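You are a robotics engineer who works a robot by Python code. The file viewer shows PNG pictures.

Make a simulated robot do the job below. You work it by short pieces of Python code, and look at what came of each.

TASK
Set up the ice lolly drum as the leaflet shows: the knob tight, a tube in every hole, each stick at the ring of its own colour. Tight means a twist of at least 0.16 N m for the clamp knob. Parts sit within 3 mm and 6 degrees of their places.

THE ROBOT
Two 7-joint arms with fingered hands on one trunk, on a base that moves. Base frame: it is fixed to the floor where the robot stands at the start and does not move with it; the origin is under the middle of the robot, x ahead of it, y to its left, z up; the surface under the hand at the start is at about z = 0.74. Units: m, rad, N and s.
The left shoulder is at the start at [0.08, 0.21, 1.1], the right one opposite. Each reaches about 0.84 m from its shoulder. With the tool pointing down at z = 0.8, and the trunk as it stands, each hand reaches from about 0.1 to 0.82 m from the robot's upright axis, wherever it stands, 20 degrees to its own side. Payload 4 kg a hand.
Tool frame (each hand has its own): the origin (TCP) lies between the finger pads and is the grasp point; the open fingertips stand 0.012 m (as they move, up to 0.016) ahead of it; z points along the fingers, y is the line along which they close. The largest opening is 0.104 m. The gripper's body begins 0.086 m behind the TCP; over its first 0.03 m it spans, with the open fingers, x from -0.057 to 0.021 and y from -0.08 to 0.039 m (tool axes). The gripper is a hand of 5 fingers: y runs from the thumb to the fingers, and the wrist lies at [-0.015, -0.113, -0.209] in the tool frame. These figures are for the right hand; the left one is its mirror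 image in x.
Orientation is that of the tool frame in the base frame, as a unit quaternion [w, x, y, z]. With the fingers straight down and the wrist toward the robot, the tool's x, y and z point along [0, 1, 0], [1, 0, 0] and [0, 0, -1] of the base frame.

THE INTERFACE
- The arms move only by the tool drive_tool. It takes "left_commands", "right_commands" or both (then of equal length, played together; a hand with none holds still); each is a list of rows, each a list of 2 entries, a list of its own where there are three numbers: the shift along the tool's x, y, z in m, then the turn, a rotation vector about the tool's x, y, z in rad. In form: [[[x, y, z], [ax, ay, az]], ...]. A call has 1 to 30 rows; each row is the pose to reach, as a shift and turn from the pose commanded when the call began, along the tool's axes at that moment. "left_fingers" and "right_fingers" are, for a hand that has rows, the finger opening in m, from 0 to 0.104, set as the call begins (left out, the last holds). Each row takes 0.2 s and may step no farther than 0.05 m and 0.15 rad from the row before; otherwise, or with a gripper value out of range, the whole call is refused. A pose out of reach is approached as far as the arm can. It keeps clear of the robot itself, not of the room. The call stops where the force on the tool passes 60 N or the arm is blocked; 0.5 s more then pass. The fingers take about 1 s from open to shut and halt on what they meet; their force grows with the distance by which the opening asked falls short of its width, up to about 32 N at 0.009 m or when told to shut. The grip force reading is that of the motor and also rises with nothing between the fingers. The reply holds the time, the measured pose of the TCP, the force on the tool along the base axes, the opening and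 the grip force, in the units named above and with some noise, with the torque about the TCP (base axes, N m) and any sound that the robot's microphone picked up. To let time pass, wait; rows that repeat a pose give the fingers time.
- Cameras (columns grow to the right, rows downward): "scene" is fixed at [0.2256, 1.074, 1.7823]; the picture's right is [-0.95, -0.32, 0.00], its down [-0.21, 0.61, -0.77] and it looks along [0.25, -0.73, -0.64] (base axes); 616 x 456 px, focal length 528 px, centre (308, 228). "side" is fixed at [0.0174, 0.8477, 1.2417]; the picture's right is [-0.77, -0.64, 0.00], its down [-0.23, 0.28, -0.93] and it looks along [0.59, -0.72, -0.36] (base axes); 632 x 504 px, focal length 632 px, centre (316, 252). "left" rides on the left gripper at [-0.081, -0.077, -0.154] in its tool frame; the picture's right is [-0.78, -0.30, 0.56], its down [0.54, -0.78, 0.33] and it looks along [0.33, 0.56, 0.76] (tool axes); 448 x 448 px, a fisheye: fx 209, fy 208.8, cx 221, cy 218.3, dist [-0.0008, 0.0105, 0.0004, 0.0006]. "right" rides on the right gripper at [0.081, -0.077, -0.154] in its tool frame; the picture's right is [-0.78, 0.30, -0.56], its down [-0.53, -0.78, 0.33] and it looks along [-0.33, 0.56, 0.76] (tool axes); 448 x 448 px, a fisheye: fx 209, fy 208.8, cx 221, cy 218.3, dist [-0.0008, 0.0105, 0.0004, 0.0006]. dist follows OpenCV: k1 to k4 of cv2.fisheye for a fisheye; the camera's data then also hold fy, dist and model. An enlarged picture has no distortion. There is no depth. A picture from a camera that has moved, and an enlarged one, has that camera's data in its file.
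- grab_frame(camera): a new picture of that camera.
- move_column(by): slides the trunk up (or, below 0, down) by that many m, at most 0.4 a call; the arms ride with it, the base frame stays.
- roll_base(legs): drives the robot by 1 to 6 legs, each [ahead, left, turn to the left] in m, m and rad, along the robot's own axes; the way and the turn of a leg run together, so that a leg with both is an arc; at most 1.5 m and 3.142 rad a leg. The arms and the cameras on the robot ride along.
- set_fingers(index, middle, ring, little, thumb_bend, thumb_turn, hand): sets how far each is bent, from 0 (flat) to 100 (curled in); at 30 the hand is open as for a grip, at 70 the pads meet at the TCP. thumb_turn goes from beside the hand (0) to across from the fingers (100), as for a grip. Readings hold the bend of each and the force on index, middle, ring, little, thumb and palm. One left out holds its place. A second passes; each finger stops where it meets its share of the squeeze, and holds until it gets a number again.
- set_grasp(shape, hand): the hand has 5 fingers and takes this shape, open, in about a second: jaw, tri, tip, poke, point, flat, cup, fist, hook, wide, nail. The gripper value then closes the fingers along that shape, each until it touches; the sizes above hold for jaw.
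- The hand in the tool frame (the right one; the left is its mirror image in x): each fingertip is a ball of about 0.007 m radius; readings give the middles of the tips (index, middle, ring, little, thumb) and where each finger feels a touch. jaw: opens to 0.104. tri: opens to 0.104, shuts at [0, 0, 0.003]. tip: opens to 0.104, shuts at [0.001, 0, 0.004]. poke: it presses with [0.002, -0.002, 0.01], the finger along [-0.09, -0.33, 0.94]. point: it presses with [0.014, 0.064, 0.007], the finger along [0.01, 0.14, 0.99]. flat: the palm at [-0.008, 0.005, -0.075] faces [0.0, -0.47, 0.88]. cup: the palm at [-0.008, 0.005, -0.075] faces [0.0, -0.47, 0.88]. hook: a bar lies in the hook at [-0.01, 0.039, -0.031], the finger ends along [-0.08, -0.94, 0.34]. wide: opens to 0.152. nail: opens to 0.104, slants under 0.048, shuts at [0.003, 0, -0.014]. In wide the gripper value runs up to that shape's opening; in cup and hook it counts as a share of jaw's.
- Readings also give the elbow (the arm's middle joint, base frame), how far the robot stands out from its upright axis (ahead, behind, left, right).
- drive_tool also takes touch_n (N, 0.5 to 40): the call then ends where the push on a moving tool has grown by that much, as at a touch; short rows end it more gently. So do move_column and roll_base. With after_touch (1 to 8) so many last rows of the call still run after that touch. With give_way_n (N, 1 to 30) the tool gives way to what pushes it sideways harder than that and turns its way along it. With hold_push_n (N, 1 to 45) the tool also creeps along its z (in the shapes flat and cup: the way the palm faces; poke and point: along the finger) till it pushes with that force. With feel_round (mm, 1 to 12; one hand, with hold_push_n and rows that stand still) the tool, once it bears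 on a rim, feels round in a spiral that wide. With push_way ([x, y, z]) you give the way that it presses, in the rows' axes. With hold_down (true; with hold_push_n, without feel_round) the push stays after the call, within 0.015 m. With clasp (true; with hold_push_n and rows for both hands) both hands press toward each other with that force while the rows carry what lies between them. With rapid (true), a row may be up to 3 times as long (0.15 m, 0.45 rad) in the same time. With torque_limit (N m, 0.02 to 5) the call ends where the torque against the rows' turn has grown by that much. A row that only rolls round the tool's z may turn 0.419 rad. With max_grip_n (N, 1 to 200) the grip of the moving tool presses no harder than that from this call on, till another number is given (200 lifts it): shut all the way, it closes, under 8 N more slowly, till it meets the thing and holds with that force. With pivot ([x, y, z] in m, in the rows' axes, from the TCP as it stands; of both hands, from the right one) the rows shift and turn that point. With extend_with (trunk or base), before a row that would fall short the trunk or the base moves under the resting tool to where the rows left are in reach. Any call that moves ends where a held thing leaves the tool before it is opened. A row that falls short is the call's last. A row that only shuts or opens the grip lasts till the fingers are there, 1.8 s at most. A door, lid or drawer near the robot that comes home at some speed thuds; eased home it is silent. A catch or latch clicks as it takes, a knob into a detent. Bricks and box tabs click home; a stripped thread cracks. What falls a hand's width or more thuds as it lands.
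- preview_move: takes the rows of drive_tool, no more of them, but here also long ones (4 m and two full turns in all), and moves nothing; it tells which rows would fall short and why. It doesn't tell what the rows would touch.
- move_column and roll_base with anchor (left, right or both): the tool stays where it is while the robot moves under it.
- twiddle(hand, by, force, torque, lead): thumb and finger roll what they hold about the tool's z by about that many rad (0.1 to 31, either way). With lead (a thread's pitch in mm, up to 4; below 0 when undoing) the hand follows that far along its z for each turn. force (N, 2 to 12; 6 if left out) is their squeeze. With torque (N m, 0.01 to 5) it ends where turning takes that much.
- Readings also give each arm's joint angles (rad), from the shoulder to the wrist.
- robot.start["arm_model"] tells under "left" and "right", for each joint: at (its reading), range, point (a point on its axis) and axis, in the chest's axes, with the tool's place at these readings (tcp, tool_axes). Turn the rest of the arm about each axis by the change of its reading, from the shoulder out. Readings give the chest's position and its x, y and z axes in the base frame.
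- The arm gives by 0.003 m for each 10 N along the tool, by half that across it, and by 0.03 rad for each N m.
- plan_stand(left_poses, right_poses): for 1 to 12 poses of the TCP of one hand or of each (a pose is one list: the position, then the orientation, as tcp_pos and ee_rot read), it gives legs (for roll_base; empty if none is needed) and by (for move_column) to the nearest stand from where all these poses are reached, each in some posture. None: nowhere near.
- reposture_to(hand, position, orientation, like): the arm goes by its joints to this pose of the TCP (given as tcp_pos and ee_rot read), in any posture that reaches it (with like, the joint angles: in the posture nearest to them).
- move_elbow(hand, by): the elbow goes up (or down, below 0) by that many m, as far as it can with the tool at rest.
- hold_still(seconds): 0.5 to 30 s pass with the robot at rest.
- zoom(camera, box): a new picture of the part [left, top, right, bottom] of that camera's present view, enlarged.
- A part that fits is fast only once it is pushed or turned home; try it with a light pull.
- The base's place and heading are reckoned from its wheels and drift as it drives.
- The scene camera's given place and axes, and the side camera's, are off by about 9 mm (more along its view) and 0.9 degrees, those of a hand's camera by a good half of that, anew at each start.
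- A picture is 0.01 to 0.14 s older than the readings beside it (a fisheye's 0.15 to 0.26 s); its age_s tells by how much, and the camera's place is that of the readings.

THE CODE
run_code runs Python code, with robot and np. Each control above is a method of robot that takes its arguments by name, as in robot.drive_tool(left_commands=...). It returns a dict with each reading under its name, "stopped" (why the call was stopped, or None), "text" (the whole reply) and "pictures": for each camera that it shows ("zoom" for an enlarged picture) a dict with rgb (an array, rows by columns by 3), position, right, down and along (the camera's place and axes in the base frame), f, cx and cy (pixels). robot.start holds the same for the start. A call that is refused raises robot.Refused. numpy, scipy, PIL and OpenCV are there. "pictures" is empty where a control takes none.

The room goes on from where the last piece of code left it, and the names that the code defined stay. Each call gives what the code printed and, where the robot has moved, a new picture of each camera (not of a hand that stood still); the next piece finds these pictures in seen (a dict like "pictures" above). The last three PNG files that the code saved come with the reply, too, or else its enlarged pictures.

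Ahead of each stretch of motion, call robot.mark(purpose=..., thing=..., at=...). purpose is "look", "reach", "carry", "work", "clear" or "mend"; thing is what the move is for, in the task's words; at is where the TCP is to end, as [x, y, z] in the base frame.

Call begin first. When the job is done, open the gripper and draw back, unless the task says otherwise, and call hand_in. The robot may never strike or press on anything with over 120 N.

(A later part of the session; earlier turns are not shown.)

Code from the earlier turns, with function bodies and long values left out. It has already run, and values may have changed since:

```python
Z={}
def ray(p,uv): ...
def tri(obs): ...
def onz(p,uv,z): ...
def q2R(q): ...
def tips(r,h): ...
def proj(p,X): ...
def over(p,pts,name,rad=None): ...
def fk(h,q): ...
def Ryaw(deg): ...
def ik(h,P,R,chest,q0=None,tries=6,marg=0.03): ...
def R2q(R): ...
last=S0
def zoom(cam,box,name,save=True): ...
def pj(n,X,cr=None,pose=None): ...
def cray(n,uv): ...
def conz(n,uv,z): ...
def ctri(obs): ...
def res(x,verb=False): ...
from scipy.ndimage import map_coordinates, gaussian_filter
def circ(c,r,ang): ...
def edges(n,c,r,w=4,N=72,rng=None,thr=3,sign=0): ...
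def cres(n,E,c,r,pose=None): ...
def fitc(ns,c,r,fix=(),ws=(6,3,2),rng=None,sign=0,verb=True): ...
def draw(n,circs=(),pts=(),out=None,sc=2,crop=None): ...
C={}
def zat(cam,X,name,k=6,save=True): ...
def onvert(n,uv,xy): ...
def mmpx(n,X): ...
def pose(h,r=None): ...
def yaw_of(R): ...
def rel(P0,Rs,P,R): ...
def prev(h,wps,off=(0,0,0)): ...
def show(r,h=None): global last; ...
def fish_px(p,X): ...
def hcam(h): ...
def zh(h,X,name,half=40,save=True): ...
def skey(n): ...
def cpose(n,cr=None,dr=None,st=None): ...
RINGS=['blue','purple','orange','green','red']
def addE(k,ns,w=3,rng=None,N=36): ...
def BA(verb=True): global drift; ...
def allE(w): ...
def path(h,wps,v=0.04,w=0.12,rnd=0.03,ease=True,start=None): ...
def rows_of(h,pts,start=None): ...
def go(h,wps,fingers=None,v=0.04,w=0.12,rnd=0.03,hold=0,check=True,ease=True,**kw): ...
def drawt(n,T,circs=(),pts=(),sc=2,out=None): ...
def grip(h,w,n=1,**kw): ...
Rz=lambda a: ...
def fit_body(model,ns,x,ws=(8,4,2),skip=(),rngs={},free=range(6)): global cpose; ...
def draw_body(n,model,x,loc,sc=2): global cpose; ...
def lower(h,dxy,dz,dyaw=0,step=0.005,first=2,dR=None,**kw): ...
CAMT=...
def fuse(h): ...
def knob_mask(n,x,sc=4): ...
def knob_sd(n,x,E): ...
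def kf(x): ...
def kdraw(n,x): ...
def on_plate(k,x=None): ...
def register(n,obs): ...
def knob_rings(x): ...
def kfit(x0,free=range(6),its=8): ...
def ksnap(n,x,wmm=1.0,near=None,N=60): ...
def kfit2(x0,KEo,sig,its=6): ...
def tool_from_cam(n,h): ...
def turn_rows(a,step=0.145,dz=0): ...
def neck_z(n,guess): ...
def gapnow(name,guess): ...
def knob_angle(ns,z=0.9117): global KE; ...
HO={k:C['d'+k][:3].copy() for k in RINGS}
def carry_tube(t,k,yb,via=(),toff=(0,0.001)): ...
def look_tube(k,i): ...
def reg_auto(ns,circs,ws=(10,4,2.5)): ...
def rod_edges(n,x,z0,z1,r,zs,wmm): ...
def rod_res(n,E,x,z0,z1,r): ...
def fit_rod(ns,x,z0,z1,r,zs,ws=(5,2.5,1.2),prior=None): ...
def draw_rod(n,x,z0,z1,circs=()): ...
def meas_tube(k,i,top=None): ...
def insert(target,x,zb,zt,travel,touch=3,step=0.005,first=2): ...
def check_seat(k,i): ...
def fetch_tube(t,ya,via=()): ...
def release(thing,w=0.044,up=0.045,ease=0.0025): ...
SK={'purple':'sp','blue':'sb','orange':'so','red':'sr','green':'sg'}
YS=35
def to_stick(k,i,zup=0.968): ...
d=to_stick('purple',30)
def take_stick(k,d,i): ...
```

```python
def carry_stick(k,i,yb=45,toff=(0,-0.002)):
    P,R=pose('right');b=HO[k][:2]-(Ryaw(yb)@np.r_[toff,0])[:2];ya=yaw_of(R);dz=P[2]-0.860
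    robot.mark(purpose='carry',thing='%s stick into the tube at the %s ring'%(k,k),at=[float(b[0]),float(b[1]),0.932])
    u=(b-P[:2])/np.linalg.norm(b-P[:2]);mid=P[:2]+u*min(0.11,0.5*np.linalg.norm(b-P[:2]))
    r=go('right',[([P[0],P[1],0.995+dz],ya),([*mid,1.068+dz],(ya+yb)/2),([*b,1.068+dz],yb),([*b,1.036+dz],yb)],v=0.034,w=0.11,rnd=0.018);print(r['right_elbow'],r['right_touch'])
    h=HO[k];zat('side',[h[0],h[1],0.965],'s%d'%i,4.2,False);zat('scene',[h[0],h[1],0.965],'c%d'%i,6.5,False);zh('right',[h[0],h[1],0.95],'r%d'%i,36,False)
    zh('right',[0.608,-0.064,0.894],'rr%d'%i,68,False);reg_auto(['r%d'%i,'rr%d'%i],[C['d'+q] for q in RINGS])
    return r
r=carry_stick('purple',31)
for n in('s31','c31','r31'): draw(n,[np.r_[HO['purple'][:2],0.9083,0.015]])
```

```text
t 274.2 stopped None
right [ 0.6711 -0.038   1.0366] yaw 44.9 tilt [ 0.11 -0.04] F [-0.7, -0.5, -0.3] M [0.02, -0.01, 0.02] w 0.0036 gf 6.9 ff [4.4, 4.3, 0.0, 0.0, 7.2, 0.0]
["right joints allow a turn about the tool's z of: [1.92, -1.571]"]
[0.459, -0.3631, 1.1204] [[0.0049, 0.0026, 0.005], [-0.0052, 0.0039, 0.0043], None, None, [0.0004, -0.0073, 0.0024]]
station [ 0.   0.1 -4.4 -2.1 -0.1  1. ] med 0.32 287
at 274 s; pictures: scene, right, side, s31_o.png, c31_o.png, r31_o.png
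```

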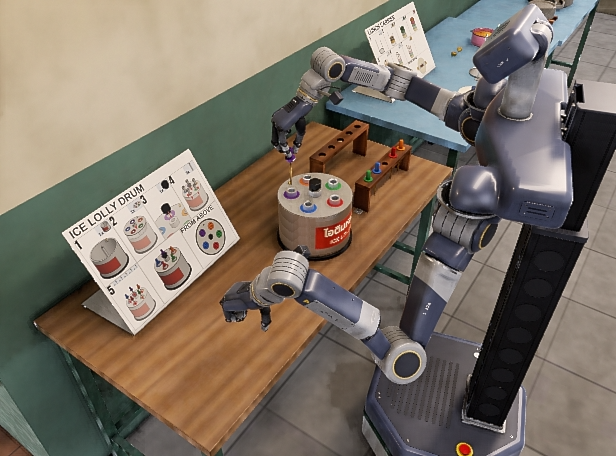

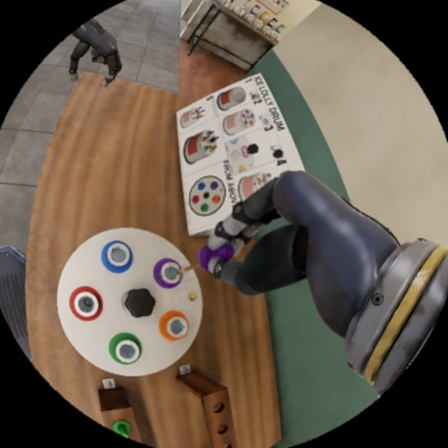

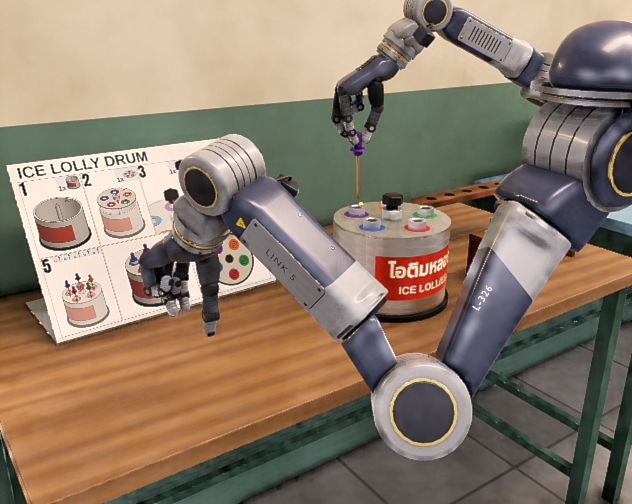

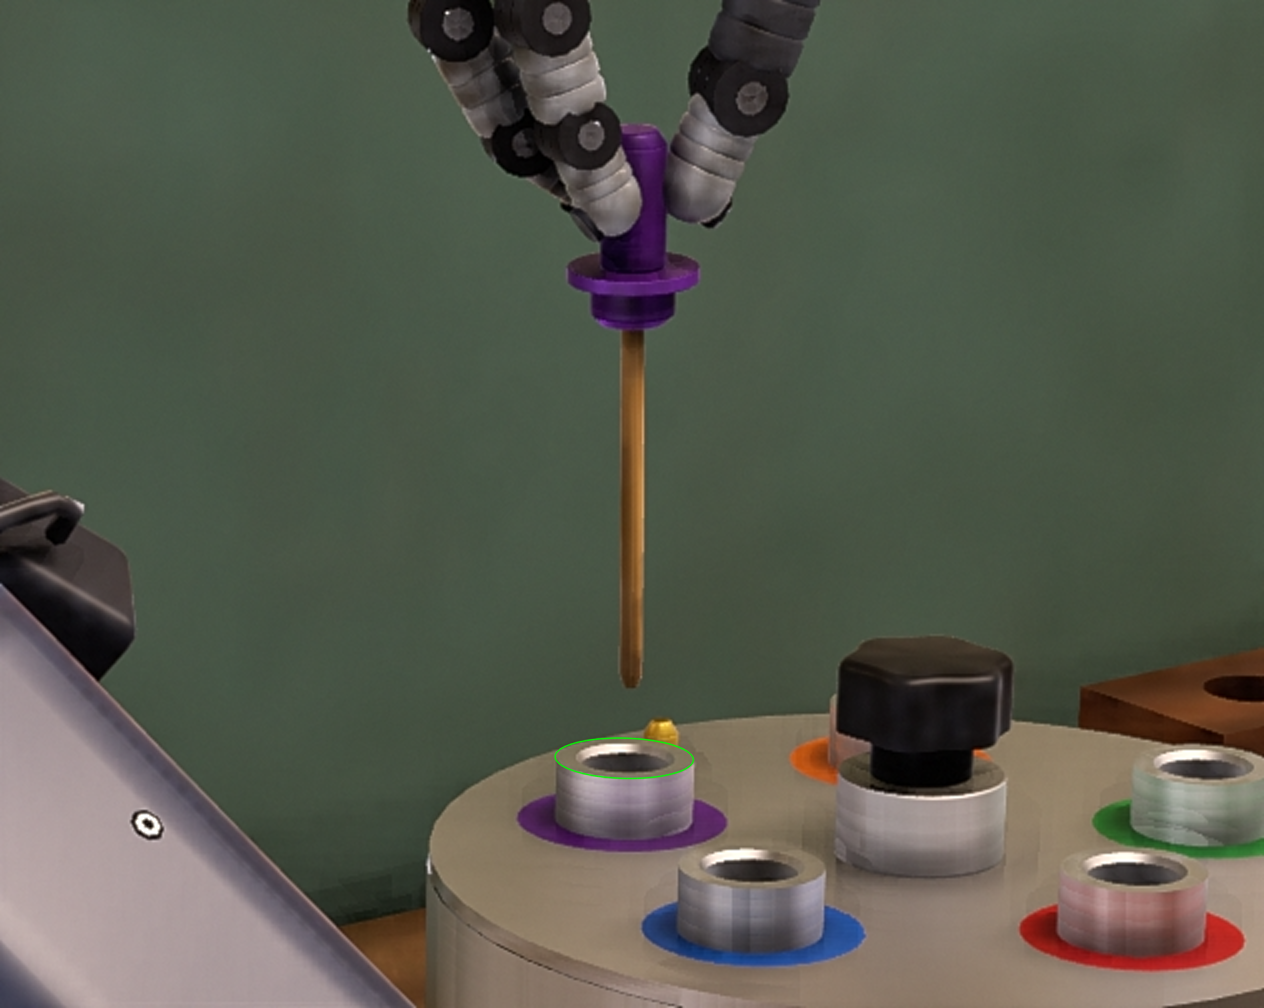

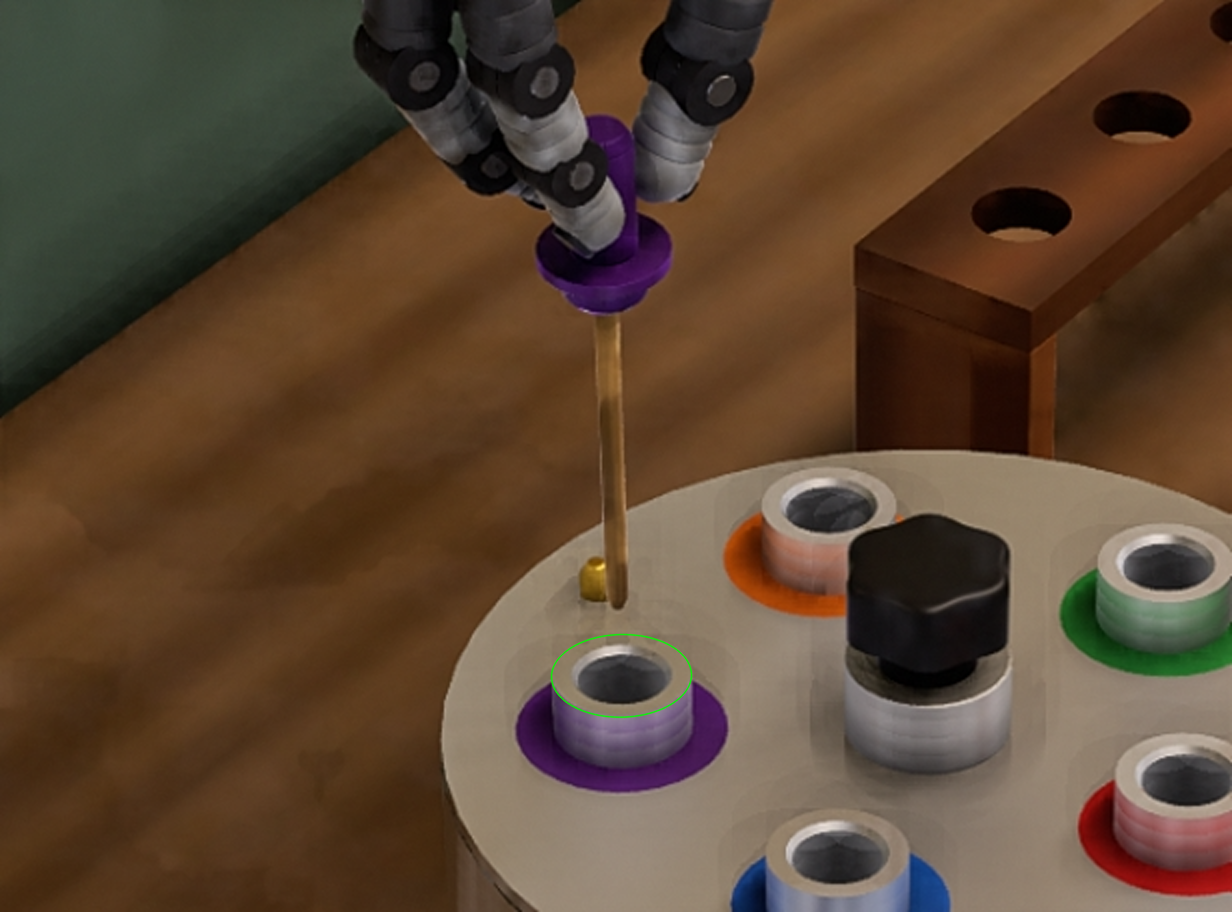

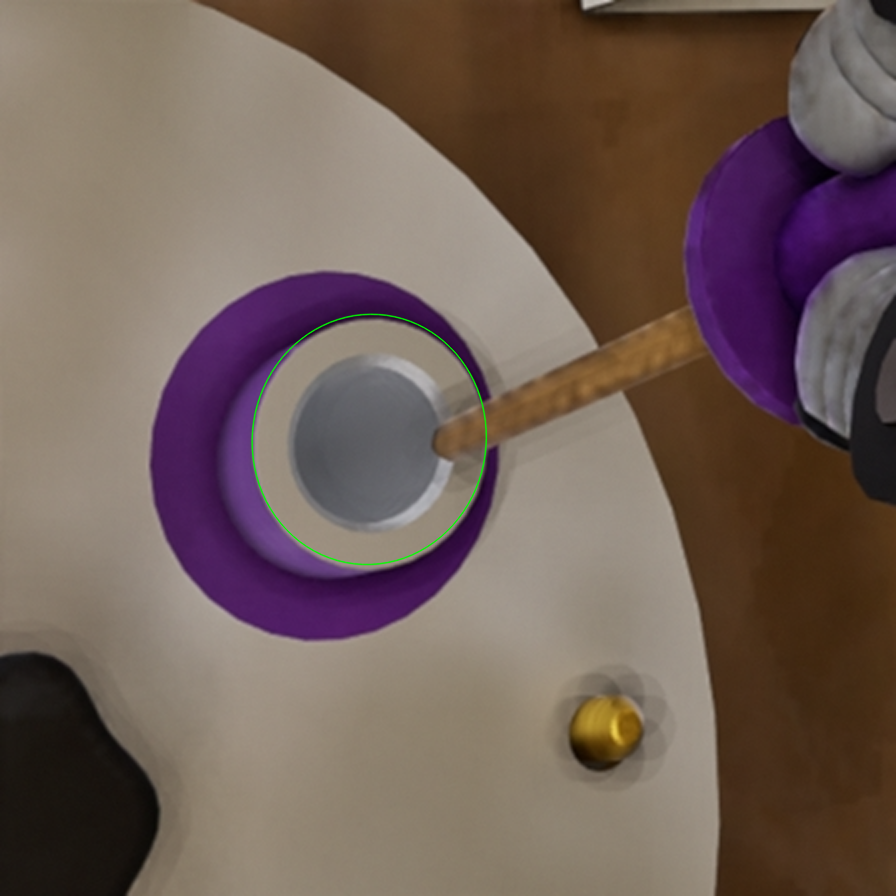

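```python
def meas_stick(k,i):
    P,R=pose('right');zb=P[2]-0.113;zt=P[2]-0.028;ns=['s%d'%i,'c%d'%i,'r%d'%i];h=HO[k]
    m,_=fitc(ns,[h[0],h[1],0.9083],0.015,fix=(2,3),ws=(5,3,2),rng=(60,300))
    # coarse search for the shaft, then the fine fit
    top=(P+R@[0,-0.002,0.028])[:2];best=None
    zs={ns[0]:np.linspace(zb+.006,zt-.010,22),ns[1]:np.linspace(zb+.006,zt-.016,22),ns[2]:np.linspace(zb+.004,zb+.05,22)}
    G={n:gaussian_filter((lambda a:(a[...,0]-a[...,2])/(a.sum(2)+30)*(a[...,0]>a[...,1])*(a[...,1]>a[...,2])*a.sum(2)**.5)(Z[n]['rgb'].astype(float)),(2.5,2.5)) for n in ns}
    def score(x):
        s=0
        for n in ns:
            t=(zs[n]-zb)/(zt-zb);X=np.c_[x[0]+(x[2]-x[0])*t,x[1]+(x[3]-x[1])*t,zs[n]];o,_=cpose(n)
            sd=np.cross([0,0,1],X[0]-o);sd/=np.linalg.norm(sd);v=[]
            for e in(0,.0045,-.0045): u=pj(n,X+e*sd)[0];v.append(map_coordinates(G[n],[u[:,1]-.5,u[:,0]-.5],order=1))
            s+=np.clip(v[0]-np.maximum(v[1],v[2]),-1,1.5).mean()
        return s
    x=np.r_[top,top]
    for rg,st in((0.014,0.002),(0.002,0.001)):
        g=np.arange(-rg,rg+1e-6,st);x=max((x+[a,b,0,0] for a in g for b in g),key=score)
        g=np.arange(-0.003,0.0031,0.001);x=max((x+[0,0,a,b] for a in g for b in g),key=score)
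    x=fit_rod(ns,x,zb,zt,0.0025,zs,ws=(1.8,1.0))
    ax=np.r_[x[2:4]-x[:2],zt-zb];tl=np.degrees(np.arctan(ax[:2]/ax[2]))
    # cap's top face height from its near edge in the hand view
    c,_=fitc([ns[0]],[x[2],x[3],P[2]-0.0205],0.0139,fix=(0,1,3),ws=(5,3),rng=(70,110))
    print('tip off',(x[:2]-m[:2])*1000,'plug off',(x[2:4]-m[:2])*1000,'tilt',tl)
    for n in ns: draw_rod(n,x,zb,zt,[m])
    return x,zb,zt,m
x,zb,zt,m=meas_stick('purple',31);print('cap underside',onvert('s31',(698/2,281/2),x[2:4])[0],pose('right')[0])
```

```text
[ 0.6693 -0.0412  0.9083] D 30.0 {'s31': (54, 0.41), 'c31': (53, 0.55), 'r31': (67, 0.17)}
rod bottom [ 0.6706 -0.0444] top [ 0.6706 -0.0403] r 0.0024 {'s31': (43, 0.63), 'c31': (40, 0.57), 'r31': (43, 0.84)}
[ 0.6706 -0.0403  1.0163] D 27.8 {'s31': (72, 0.35)}
tip off [ 1.3105 -3.1939] plug off [1.251  0.9378] tilt [-0.0401  2.7828]
cap underside 1.0131633503706134 [ 0.6711 -0.038   1.0366]
at 274 s; pictures: s31_o.png, c31_o.png, r31_o.png
```

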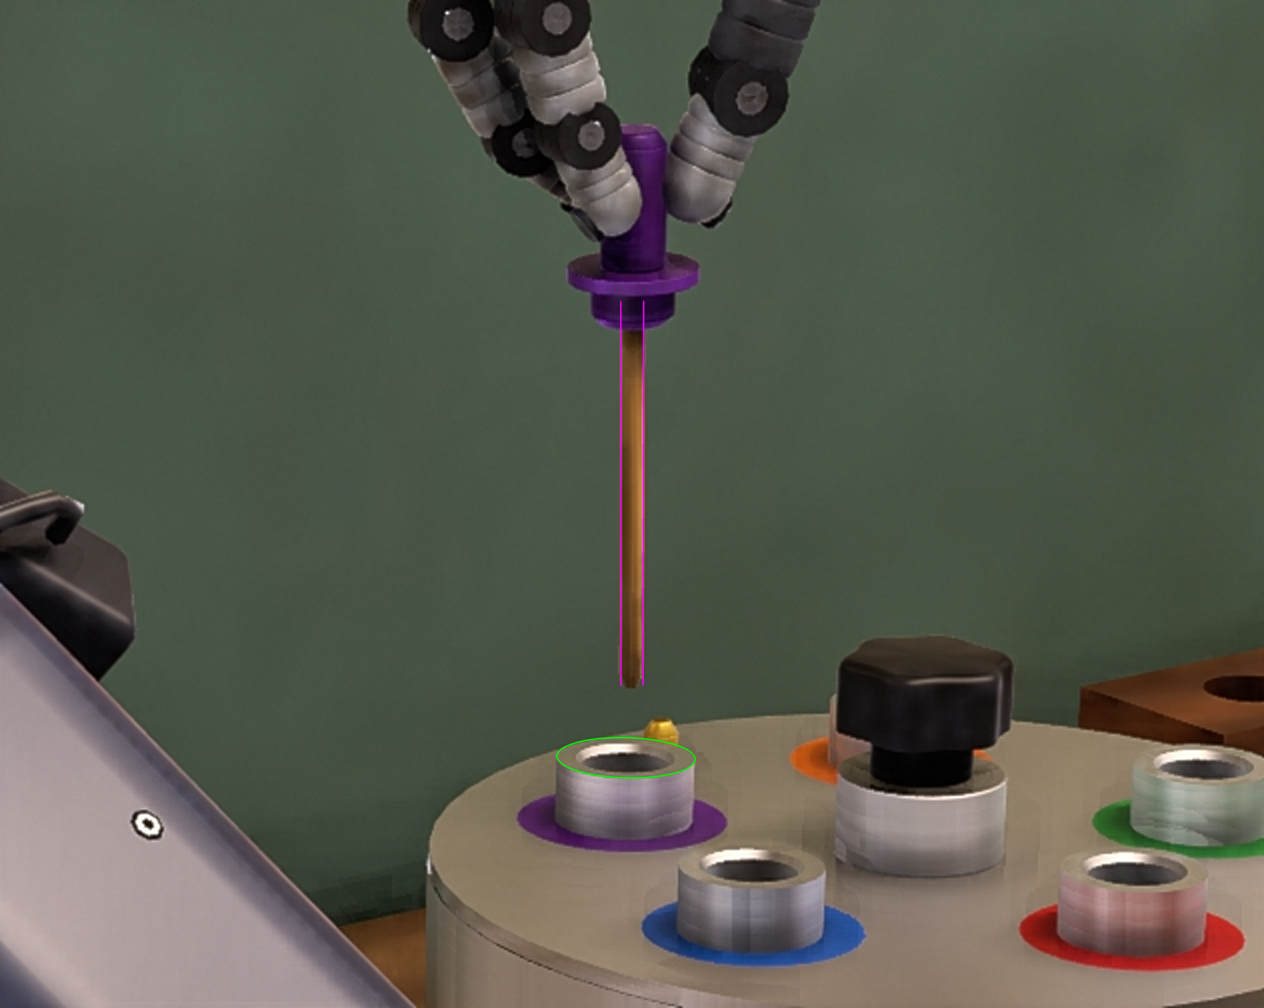

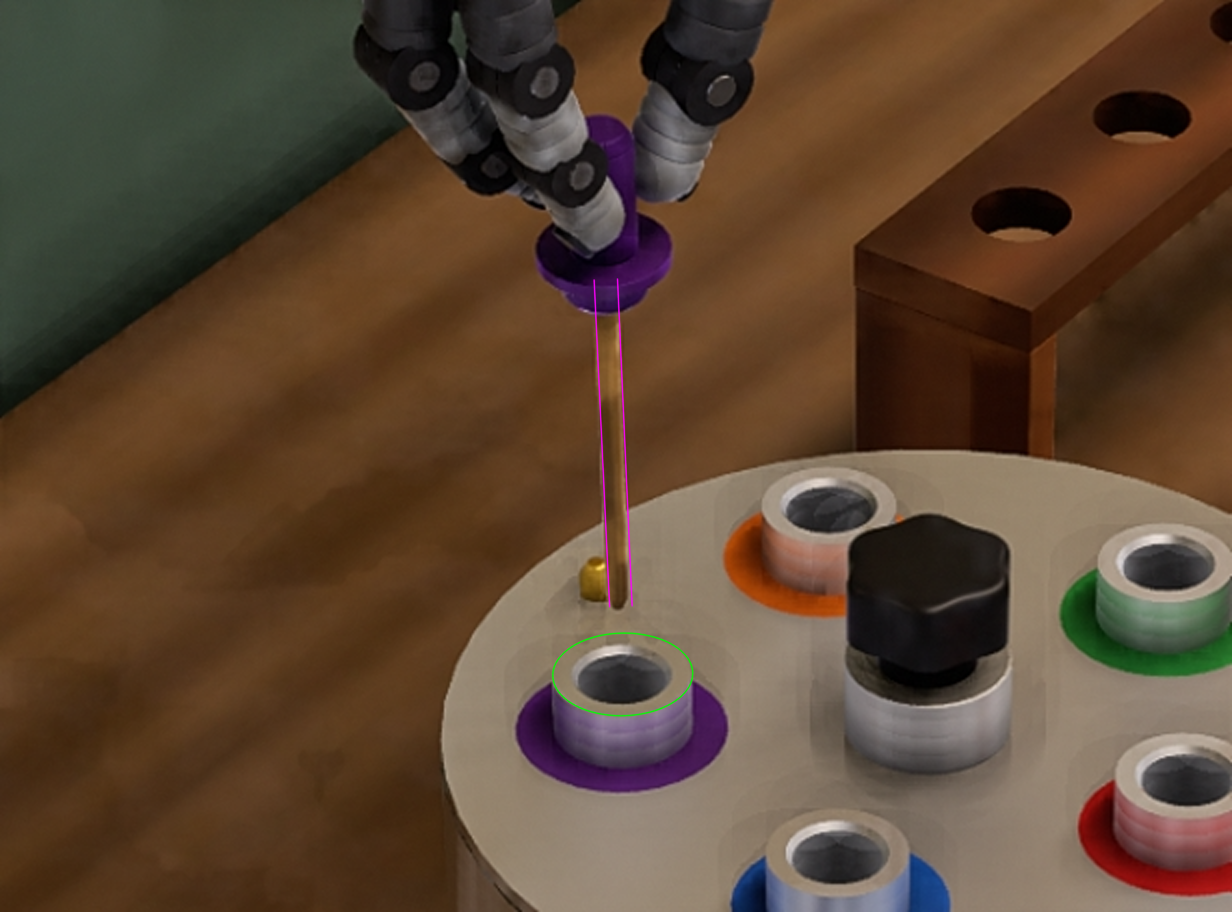

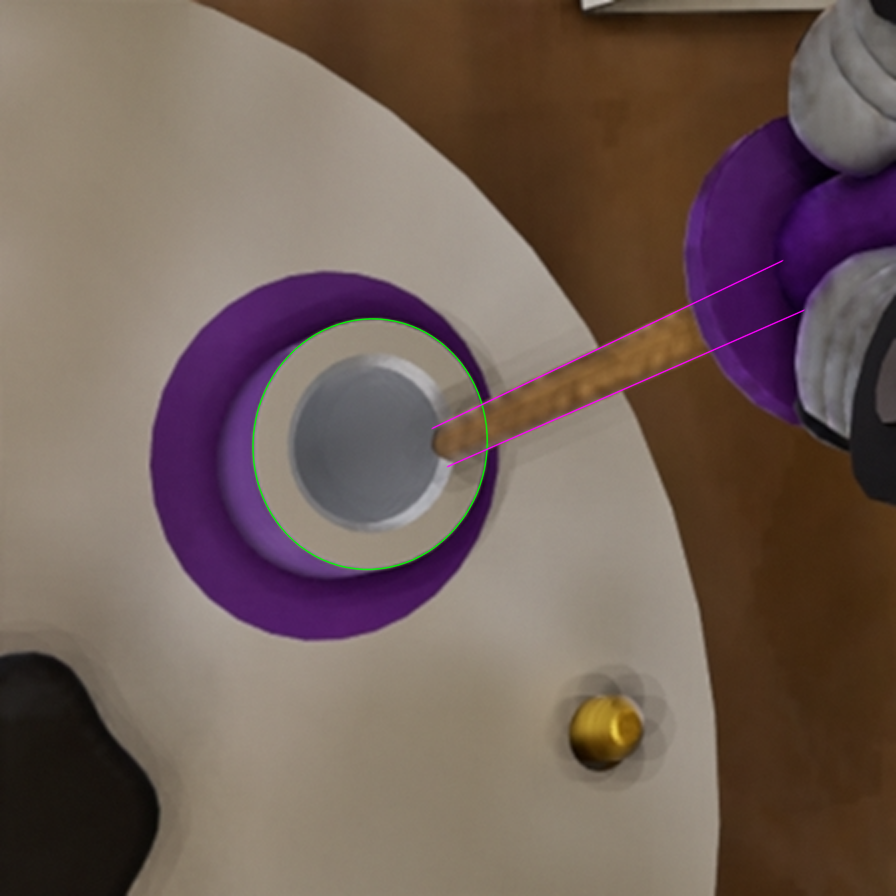

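```python
r=insert(m,x,zb,zt,0.1075,touch=3)
def check_stick(k,i):
    b=HO[k];zat('side',[b[0],b[1],0.92],'s%d'%i,9,False);zat('scene',[b[0],b[1],0.915],'c%d'%i,10,False)
    for n in('s%d'%i,'c%d'%i): draw(n,[np.r_[b[:2],0.9113,0.0139]])
check_stick('purple',32)
```

```text
dR [ 2.78  0.04 -0.  ] dxy [-1.2314 -2.2993]
t 279.4 stopped stopped in row 22 (right hand): the force on the tool changed by as much as was asked; the commanded pose now lies on the row's line, as far along as the tool got
right [ 0.6696 -0.0403  0.9314] yaw 44.9 tilt [0.14 2.42] F [-0.7, 0.1, 0.1] M [0.04, 0.01, 0.01] w 0.004 gf 8.7 ff [4.3, 4.4, 0.0, 0.0, 7.9, 0.1]
["right joints allow a turn about the tool's z of: [2.967, -1.745]", "stopped in row 22 (right hand): the force on the tool changed by as much as was asked; the commanded pose now lies on the row's line, as far along as the tool got"]
at 279 s; pictures: scene, right, side, s32_o.png, c32_o.png
```

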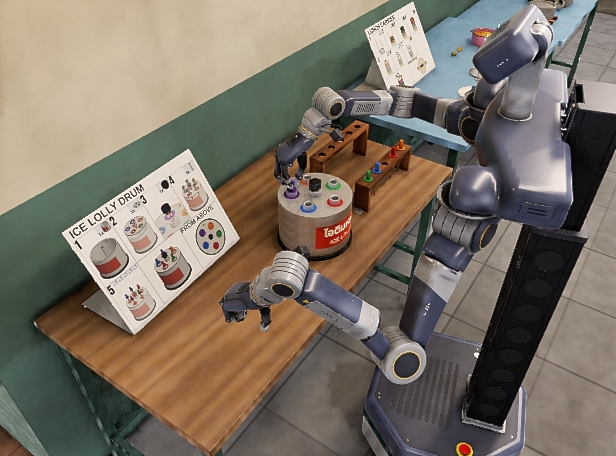

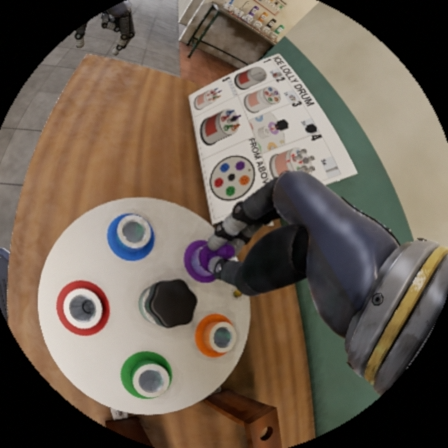

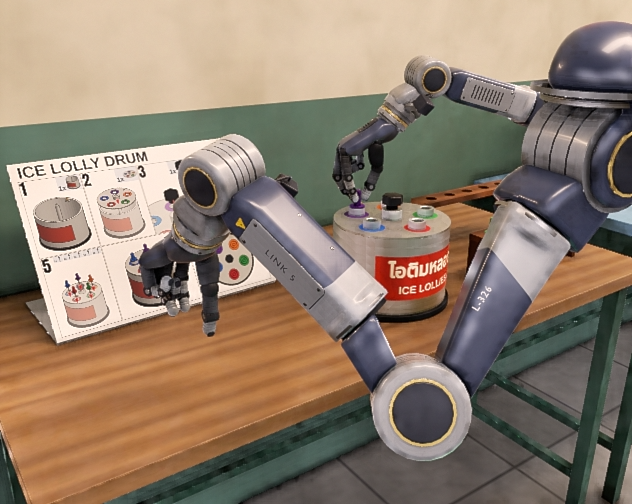

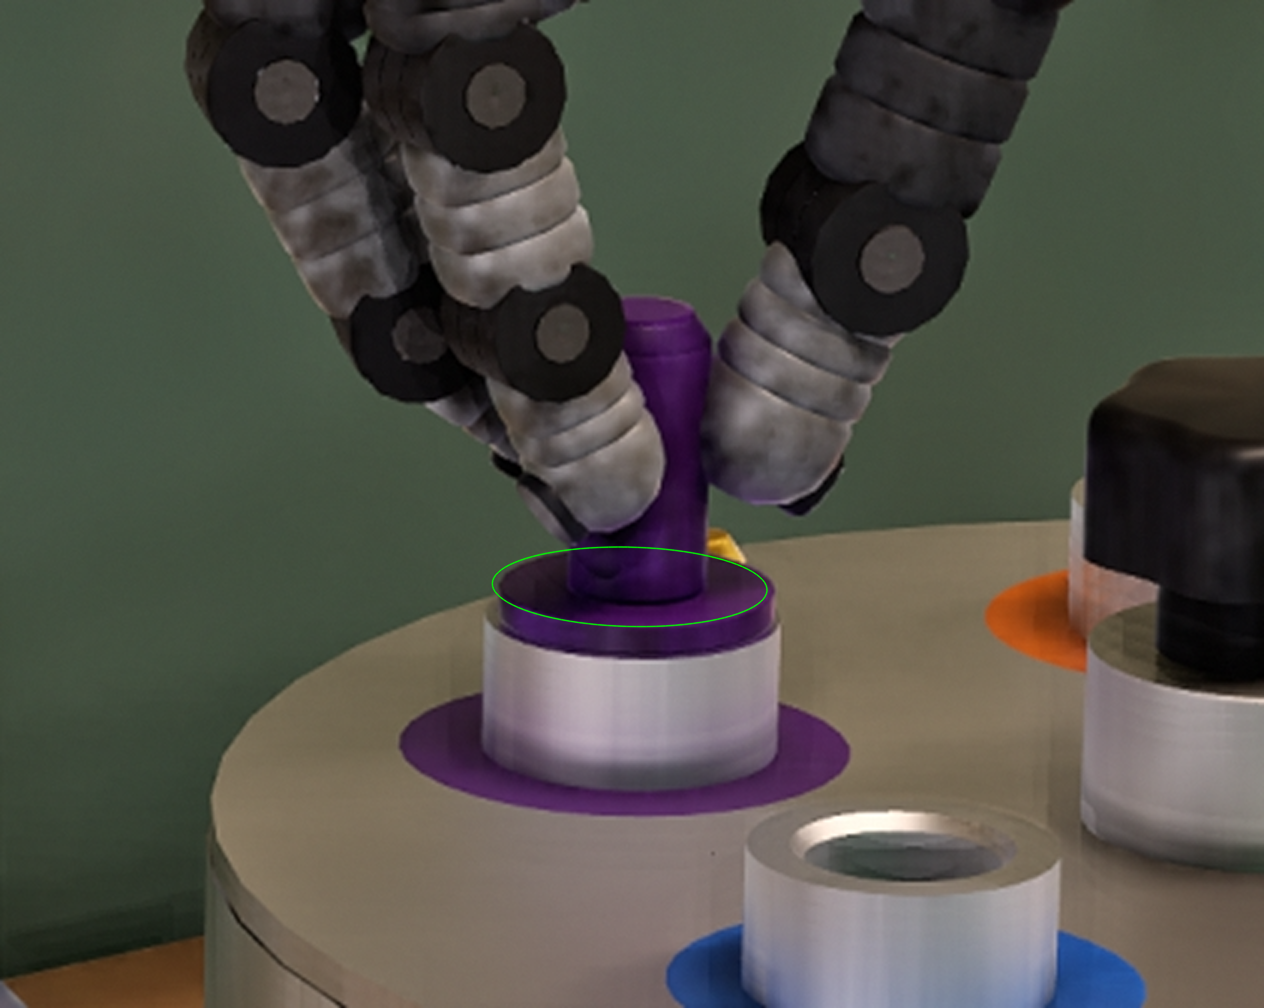

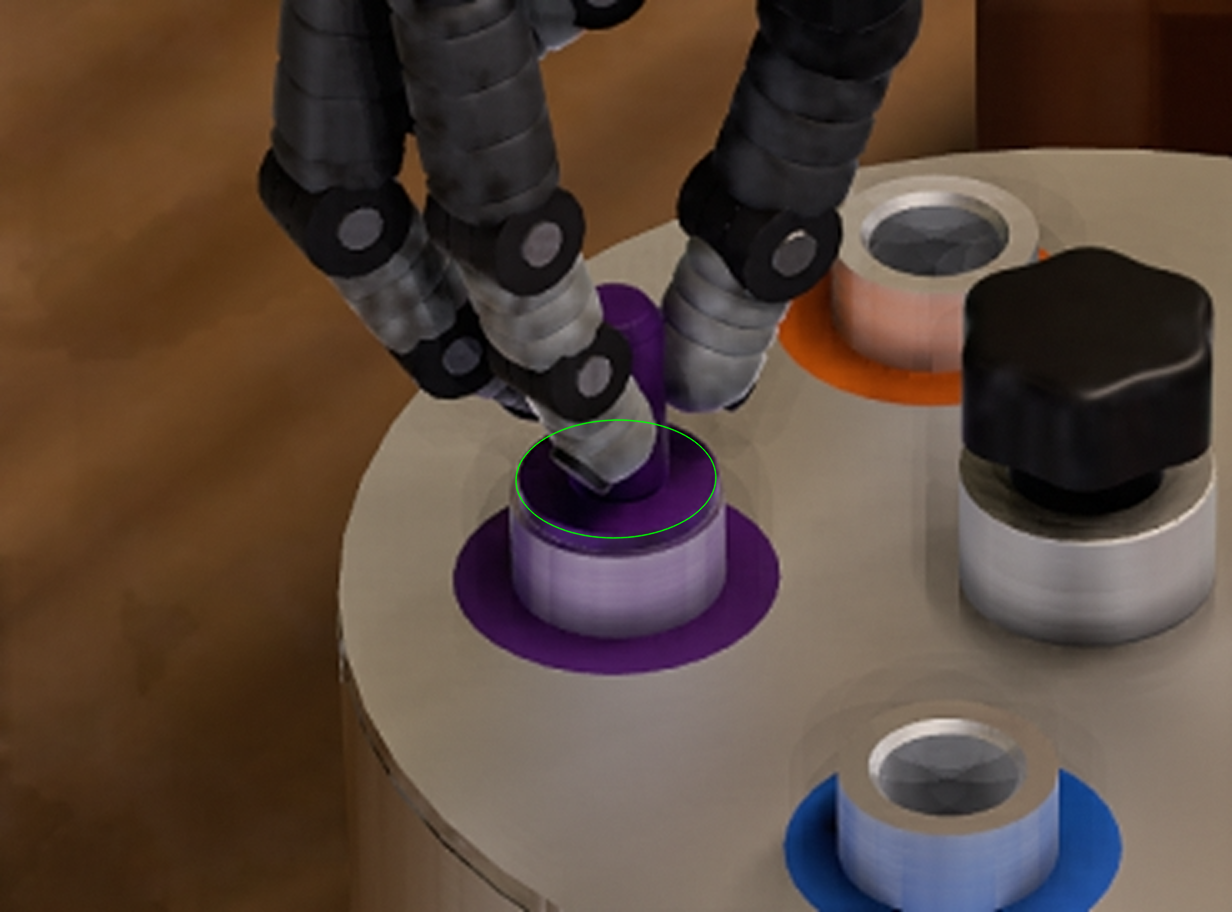

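```python
def let_go(k):
    P,R=pose('right');robot.mark(purpose='clear',thing='%s stick'%k,at=[float(P[0]),float(P[1]),0.975])
    r=grip('right',0.036);assert r['right_gripper_width']>0.028
let_go('purple');d=to_stick('blue',33,0.978)
assert np.abs(d).max()<0.005
r=take_stick('blue',d+0.001*Ryaw(YS)[:2,1],33)
```

```text
t 281.0 stopped None
right [ 0.6696 -0.0402  0.9315] yaw 44.9 tilt [0.14 2.42] F [0.6, 0.3, 0.5] M [-0.02, 0.01, 0.0] w 0.0361 gf 0.0 ff [0.0, 0.0, 0.0, 0.0, 0.0, 0.0]
["right joints allow a turn about the tool's z of: [2.967, -1.745]"]
[[0.0097, 0.0255, 0.0039], [-0.0086, 0.0249, 0.0037]] [0.0, -0.025, 0.003]
t 283.8 stopped None
right [ 0.4878 -0.3157  0.8878] yaw 35.3 tilt [-0.2   0.36] F [0.4, 0.4, -0.7] M [0.01, -0.01, -0.01] w 0.0361 gf 0.1 ff [0.0, 0.1, 0.0, 0.1, 0.0, 0.1]
["right joints allow a turn about the tool's z of: [1.396, -3.142]"]
[0.1502, -0.4599, 0.9585] [1.719, 1.033, -1.3, 2.063, 1.447, -1.438, -0.394]
tcp [ 0.4878 -0.3157  0.8878] by camera [ 0.4879 -0.3164  0.8884]
[ 0.4875 -0.3152  0.8393] D 27.8 {'r33': (67, 0.39)}
by camera [-0.4199  1.2816] by map [0.0622 0.4452]
t 284.9 stopped None
right [ 0.488  -0.3149  0.8606] yaw 34.8 tilt [-0.11 -0.2 ] F [0.5, -0.4, -0.1] M [-0.03, -0.01, -0.03] w 0.0361 gf 0.0 ff [0.0, 0.0, 0.0, 0.0, 0.0, 0.0]
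["right joints allow a turn about the tool's z of: [1.396, -3.142]"]
t 287.2 stopped None
right [ 0.488  -0.3142  0.8608] yaw 34.8 tilt [-0.05 -0.1 ] F [-0.2, 0.0, 0.1] M [0.01, 0.01, 0.02] w 0.004 gf 10.1 ff [4.6, 5.4, 0.0, 0.0, 9.6, 0.0]
["right joints allow a turn about the tool's z of: [1.396, -3.142]"]
[[0.0089, 0.0078, 0.004], [-0.0094, 0.0078, 0.004]] [0.0002, -0.0121, 0.0027]
[[0.0064, 0.0044, 0.0044], [-0.0049, 0.0047, 0.0041], None, None, [0.0014, -0.0063, 0.0034]]
at 287 s; pictures: scene, right, side, r33_o.png, cg33_o.png, rg33_o.png
```

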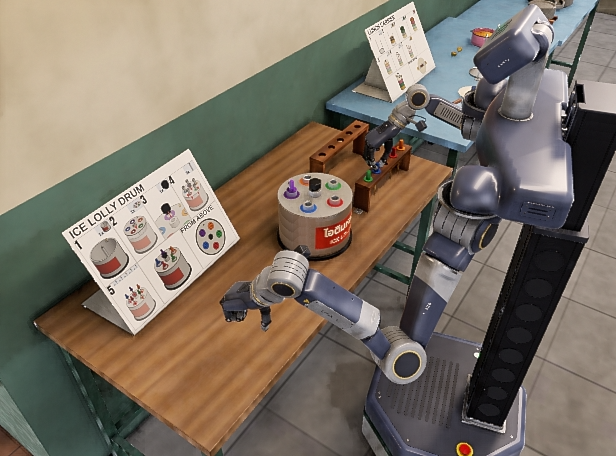

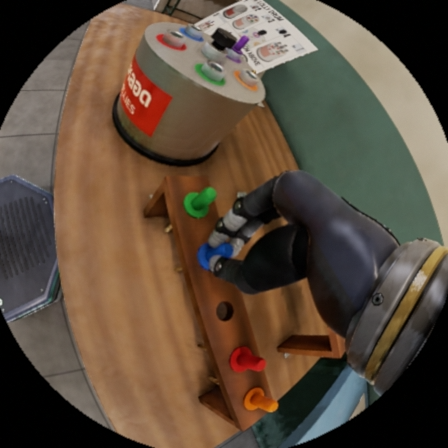

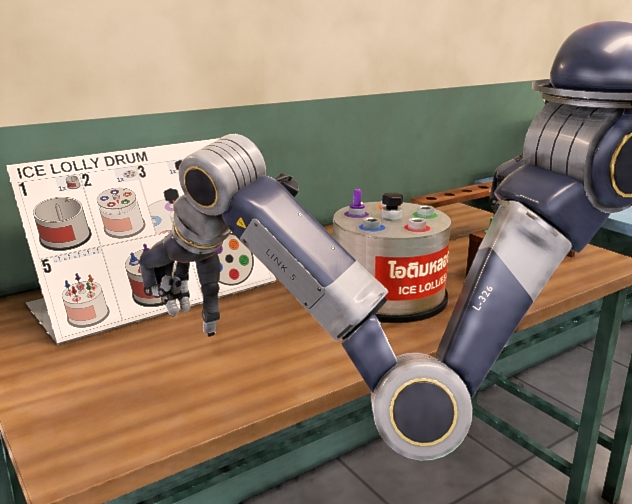

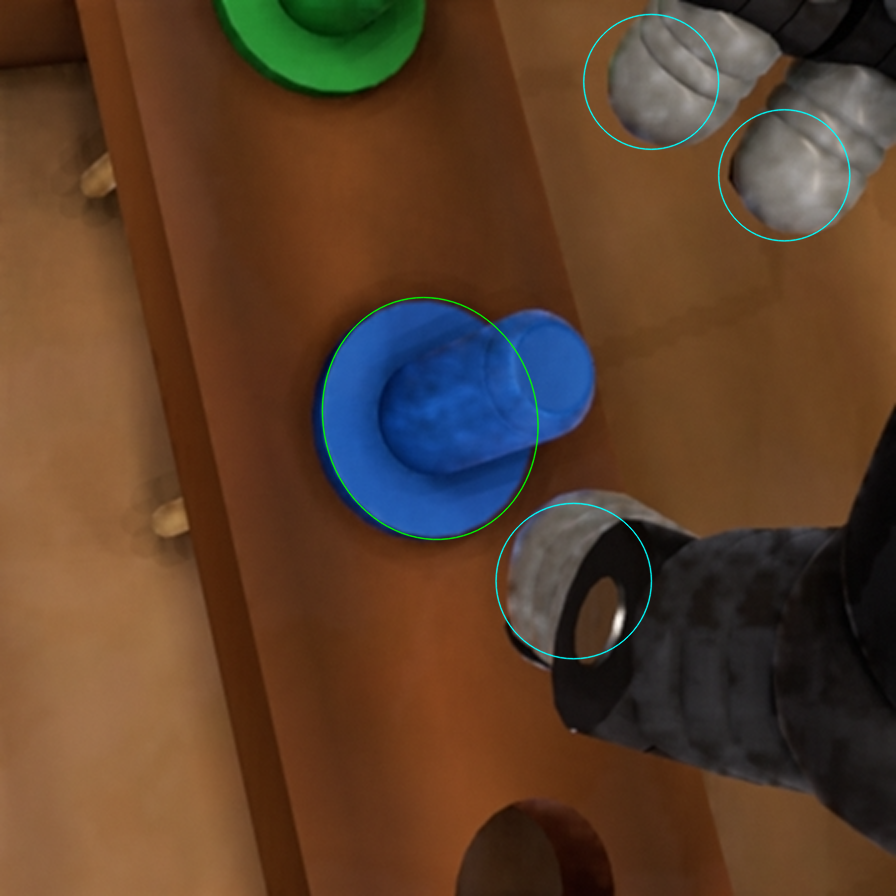

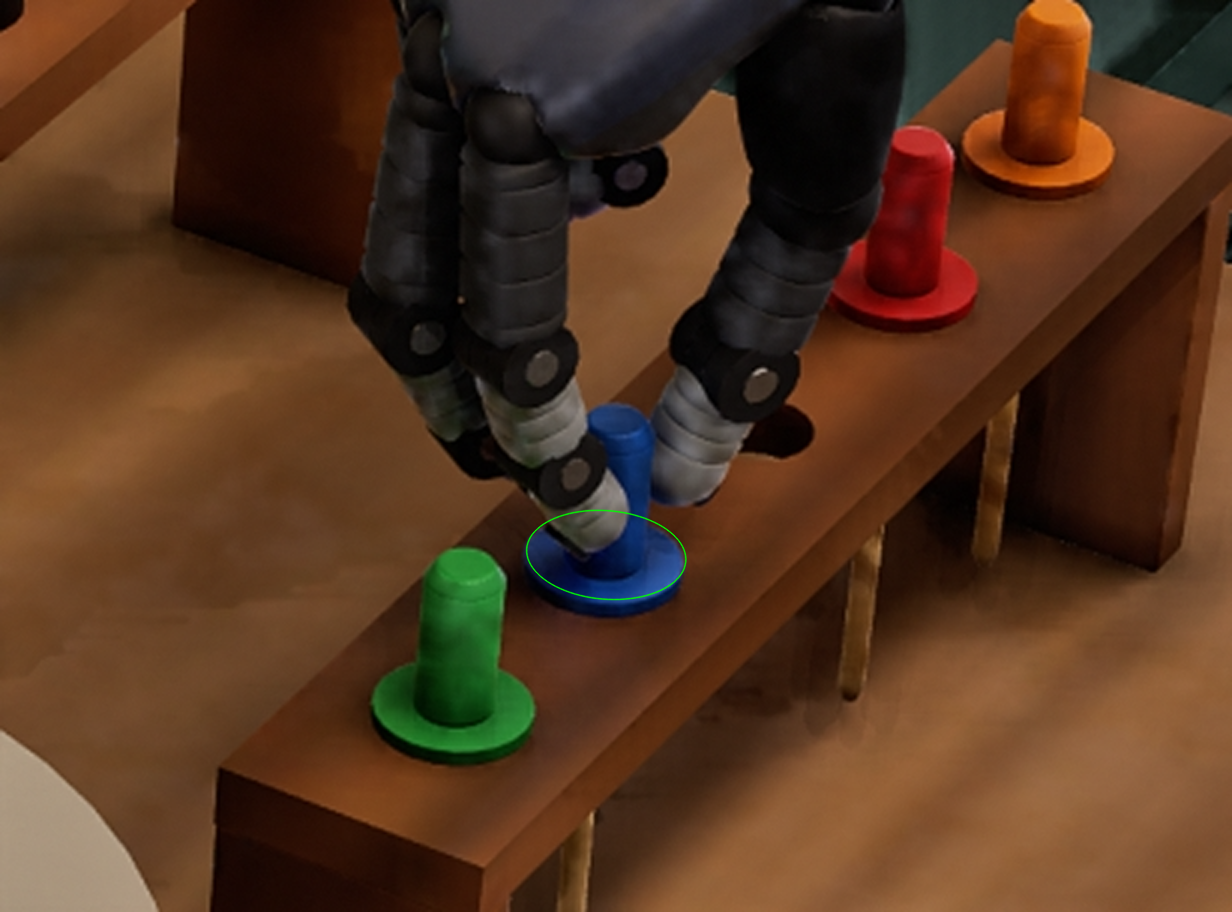

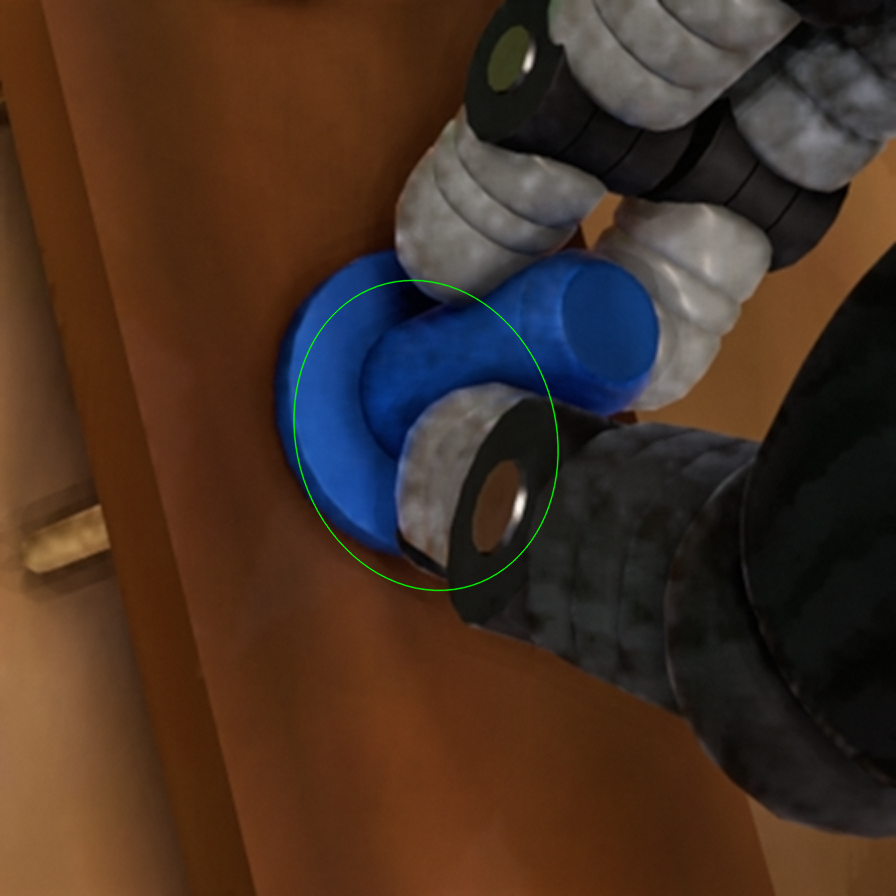

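```python
r=carry_stick('blue',34,yb=50,toff=(0.0005,-0.001));x,zb,zt,m=meas_stick('blue',34)
```

```text
t 291.0 stopped None
right [0.6053 0.0009 1.0371] yaw 50.0 tilt [0. 0.] F [0.4, -0.3, -0.5] M [0.01, 0.02, -0.02] w 0.0039 gf 9.8 ff [4.7, 5.6, 0.0, 0.0, 9.3, 0.1]
["right joints allow a turn about the tool's z of: [0.698, -1.745]"]
[0.4552, -0.3733, 1.1599] [[0.0065, 0.0049, 0.0032], [-0.0058, 0.0055, 0.0044], None, None, [-0.0004, -0.0058, 0.0036]]
station [ 5.2 -0.2 -7.3 -0.3 -3.8  3.9] med 0.33 315
[0.605  0.0024 0.9083] D 30.0 {'s34': (61, 0.28), 'c34': (68, 0.47), 'r34': (70, 0.16)}
rod bottom [0.6032 0.0015] top [0.6048 0.0017] r 0.0024 {'s34': (44, 0.55), 'c34': (42, 0.74), 'r34': (42, 0.88)}
[0.6048 0.0017 1.0162] D 27.8 {'s34': (69, 0.28)}
tip off [-1.8022 -0.8482] plug off [-0.195  -0.6934] tilt [1.0832 0.1044]
at 291 s; pictures: scene, right, side, s34_o.png, c34_o.png, r34_o.png
```

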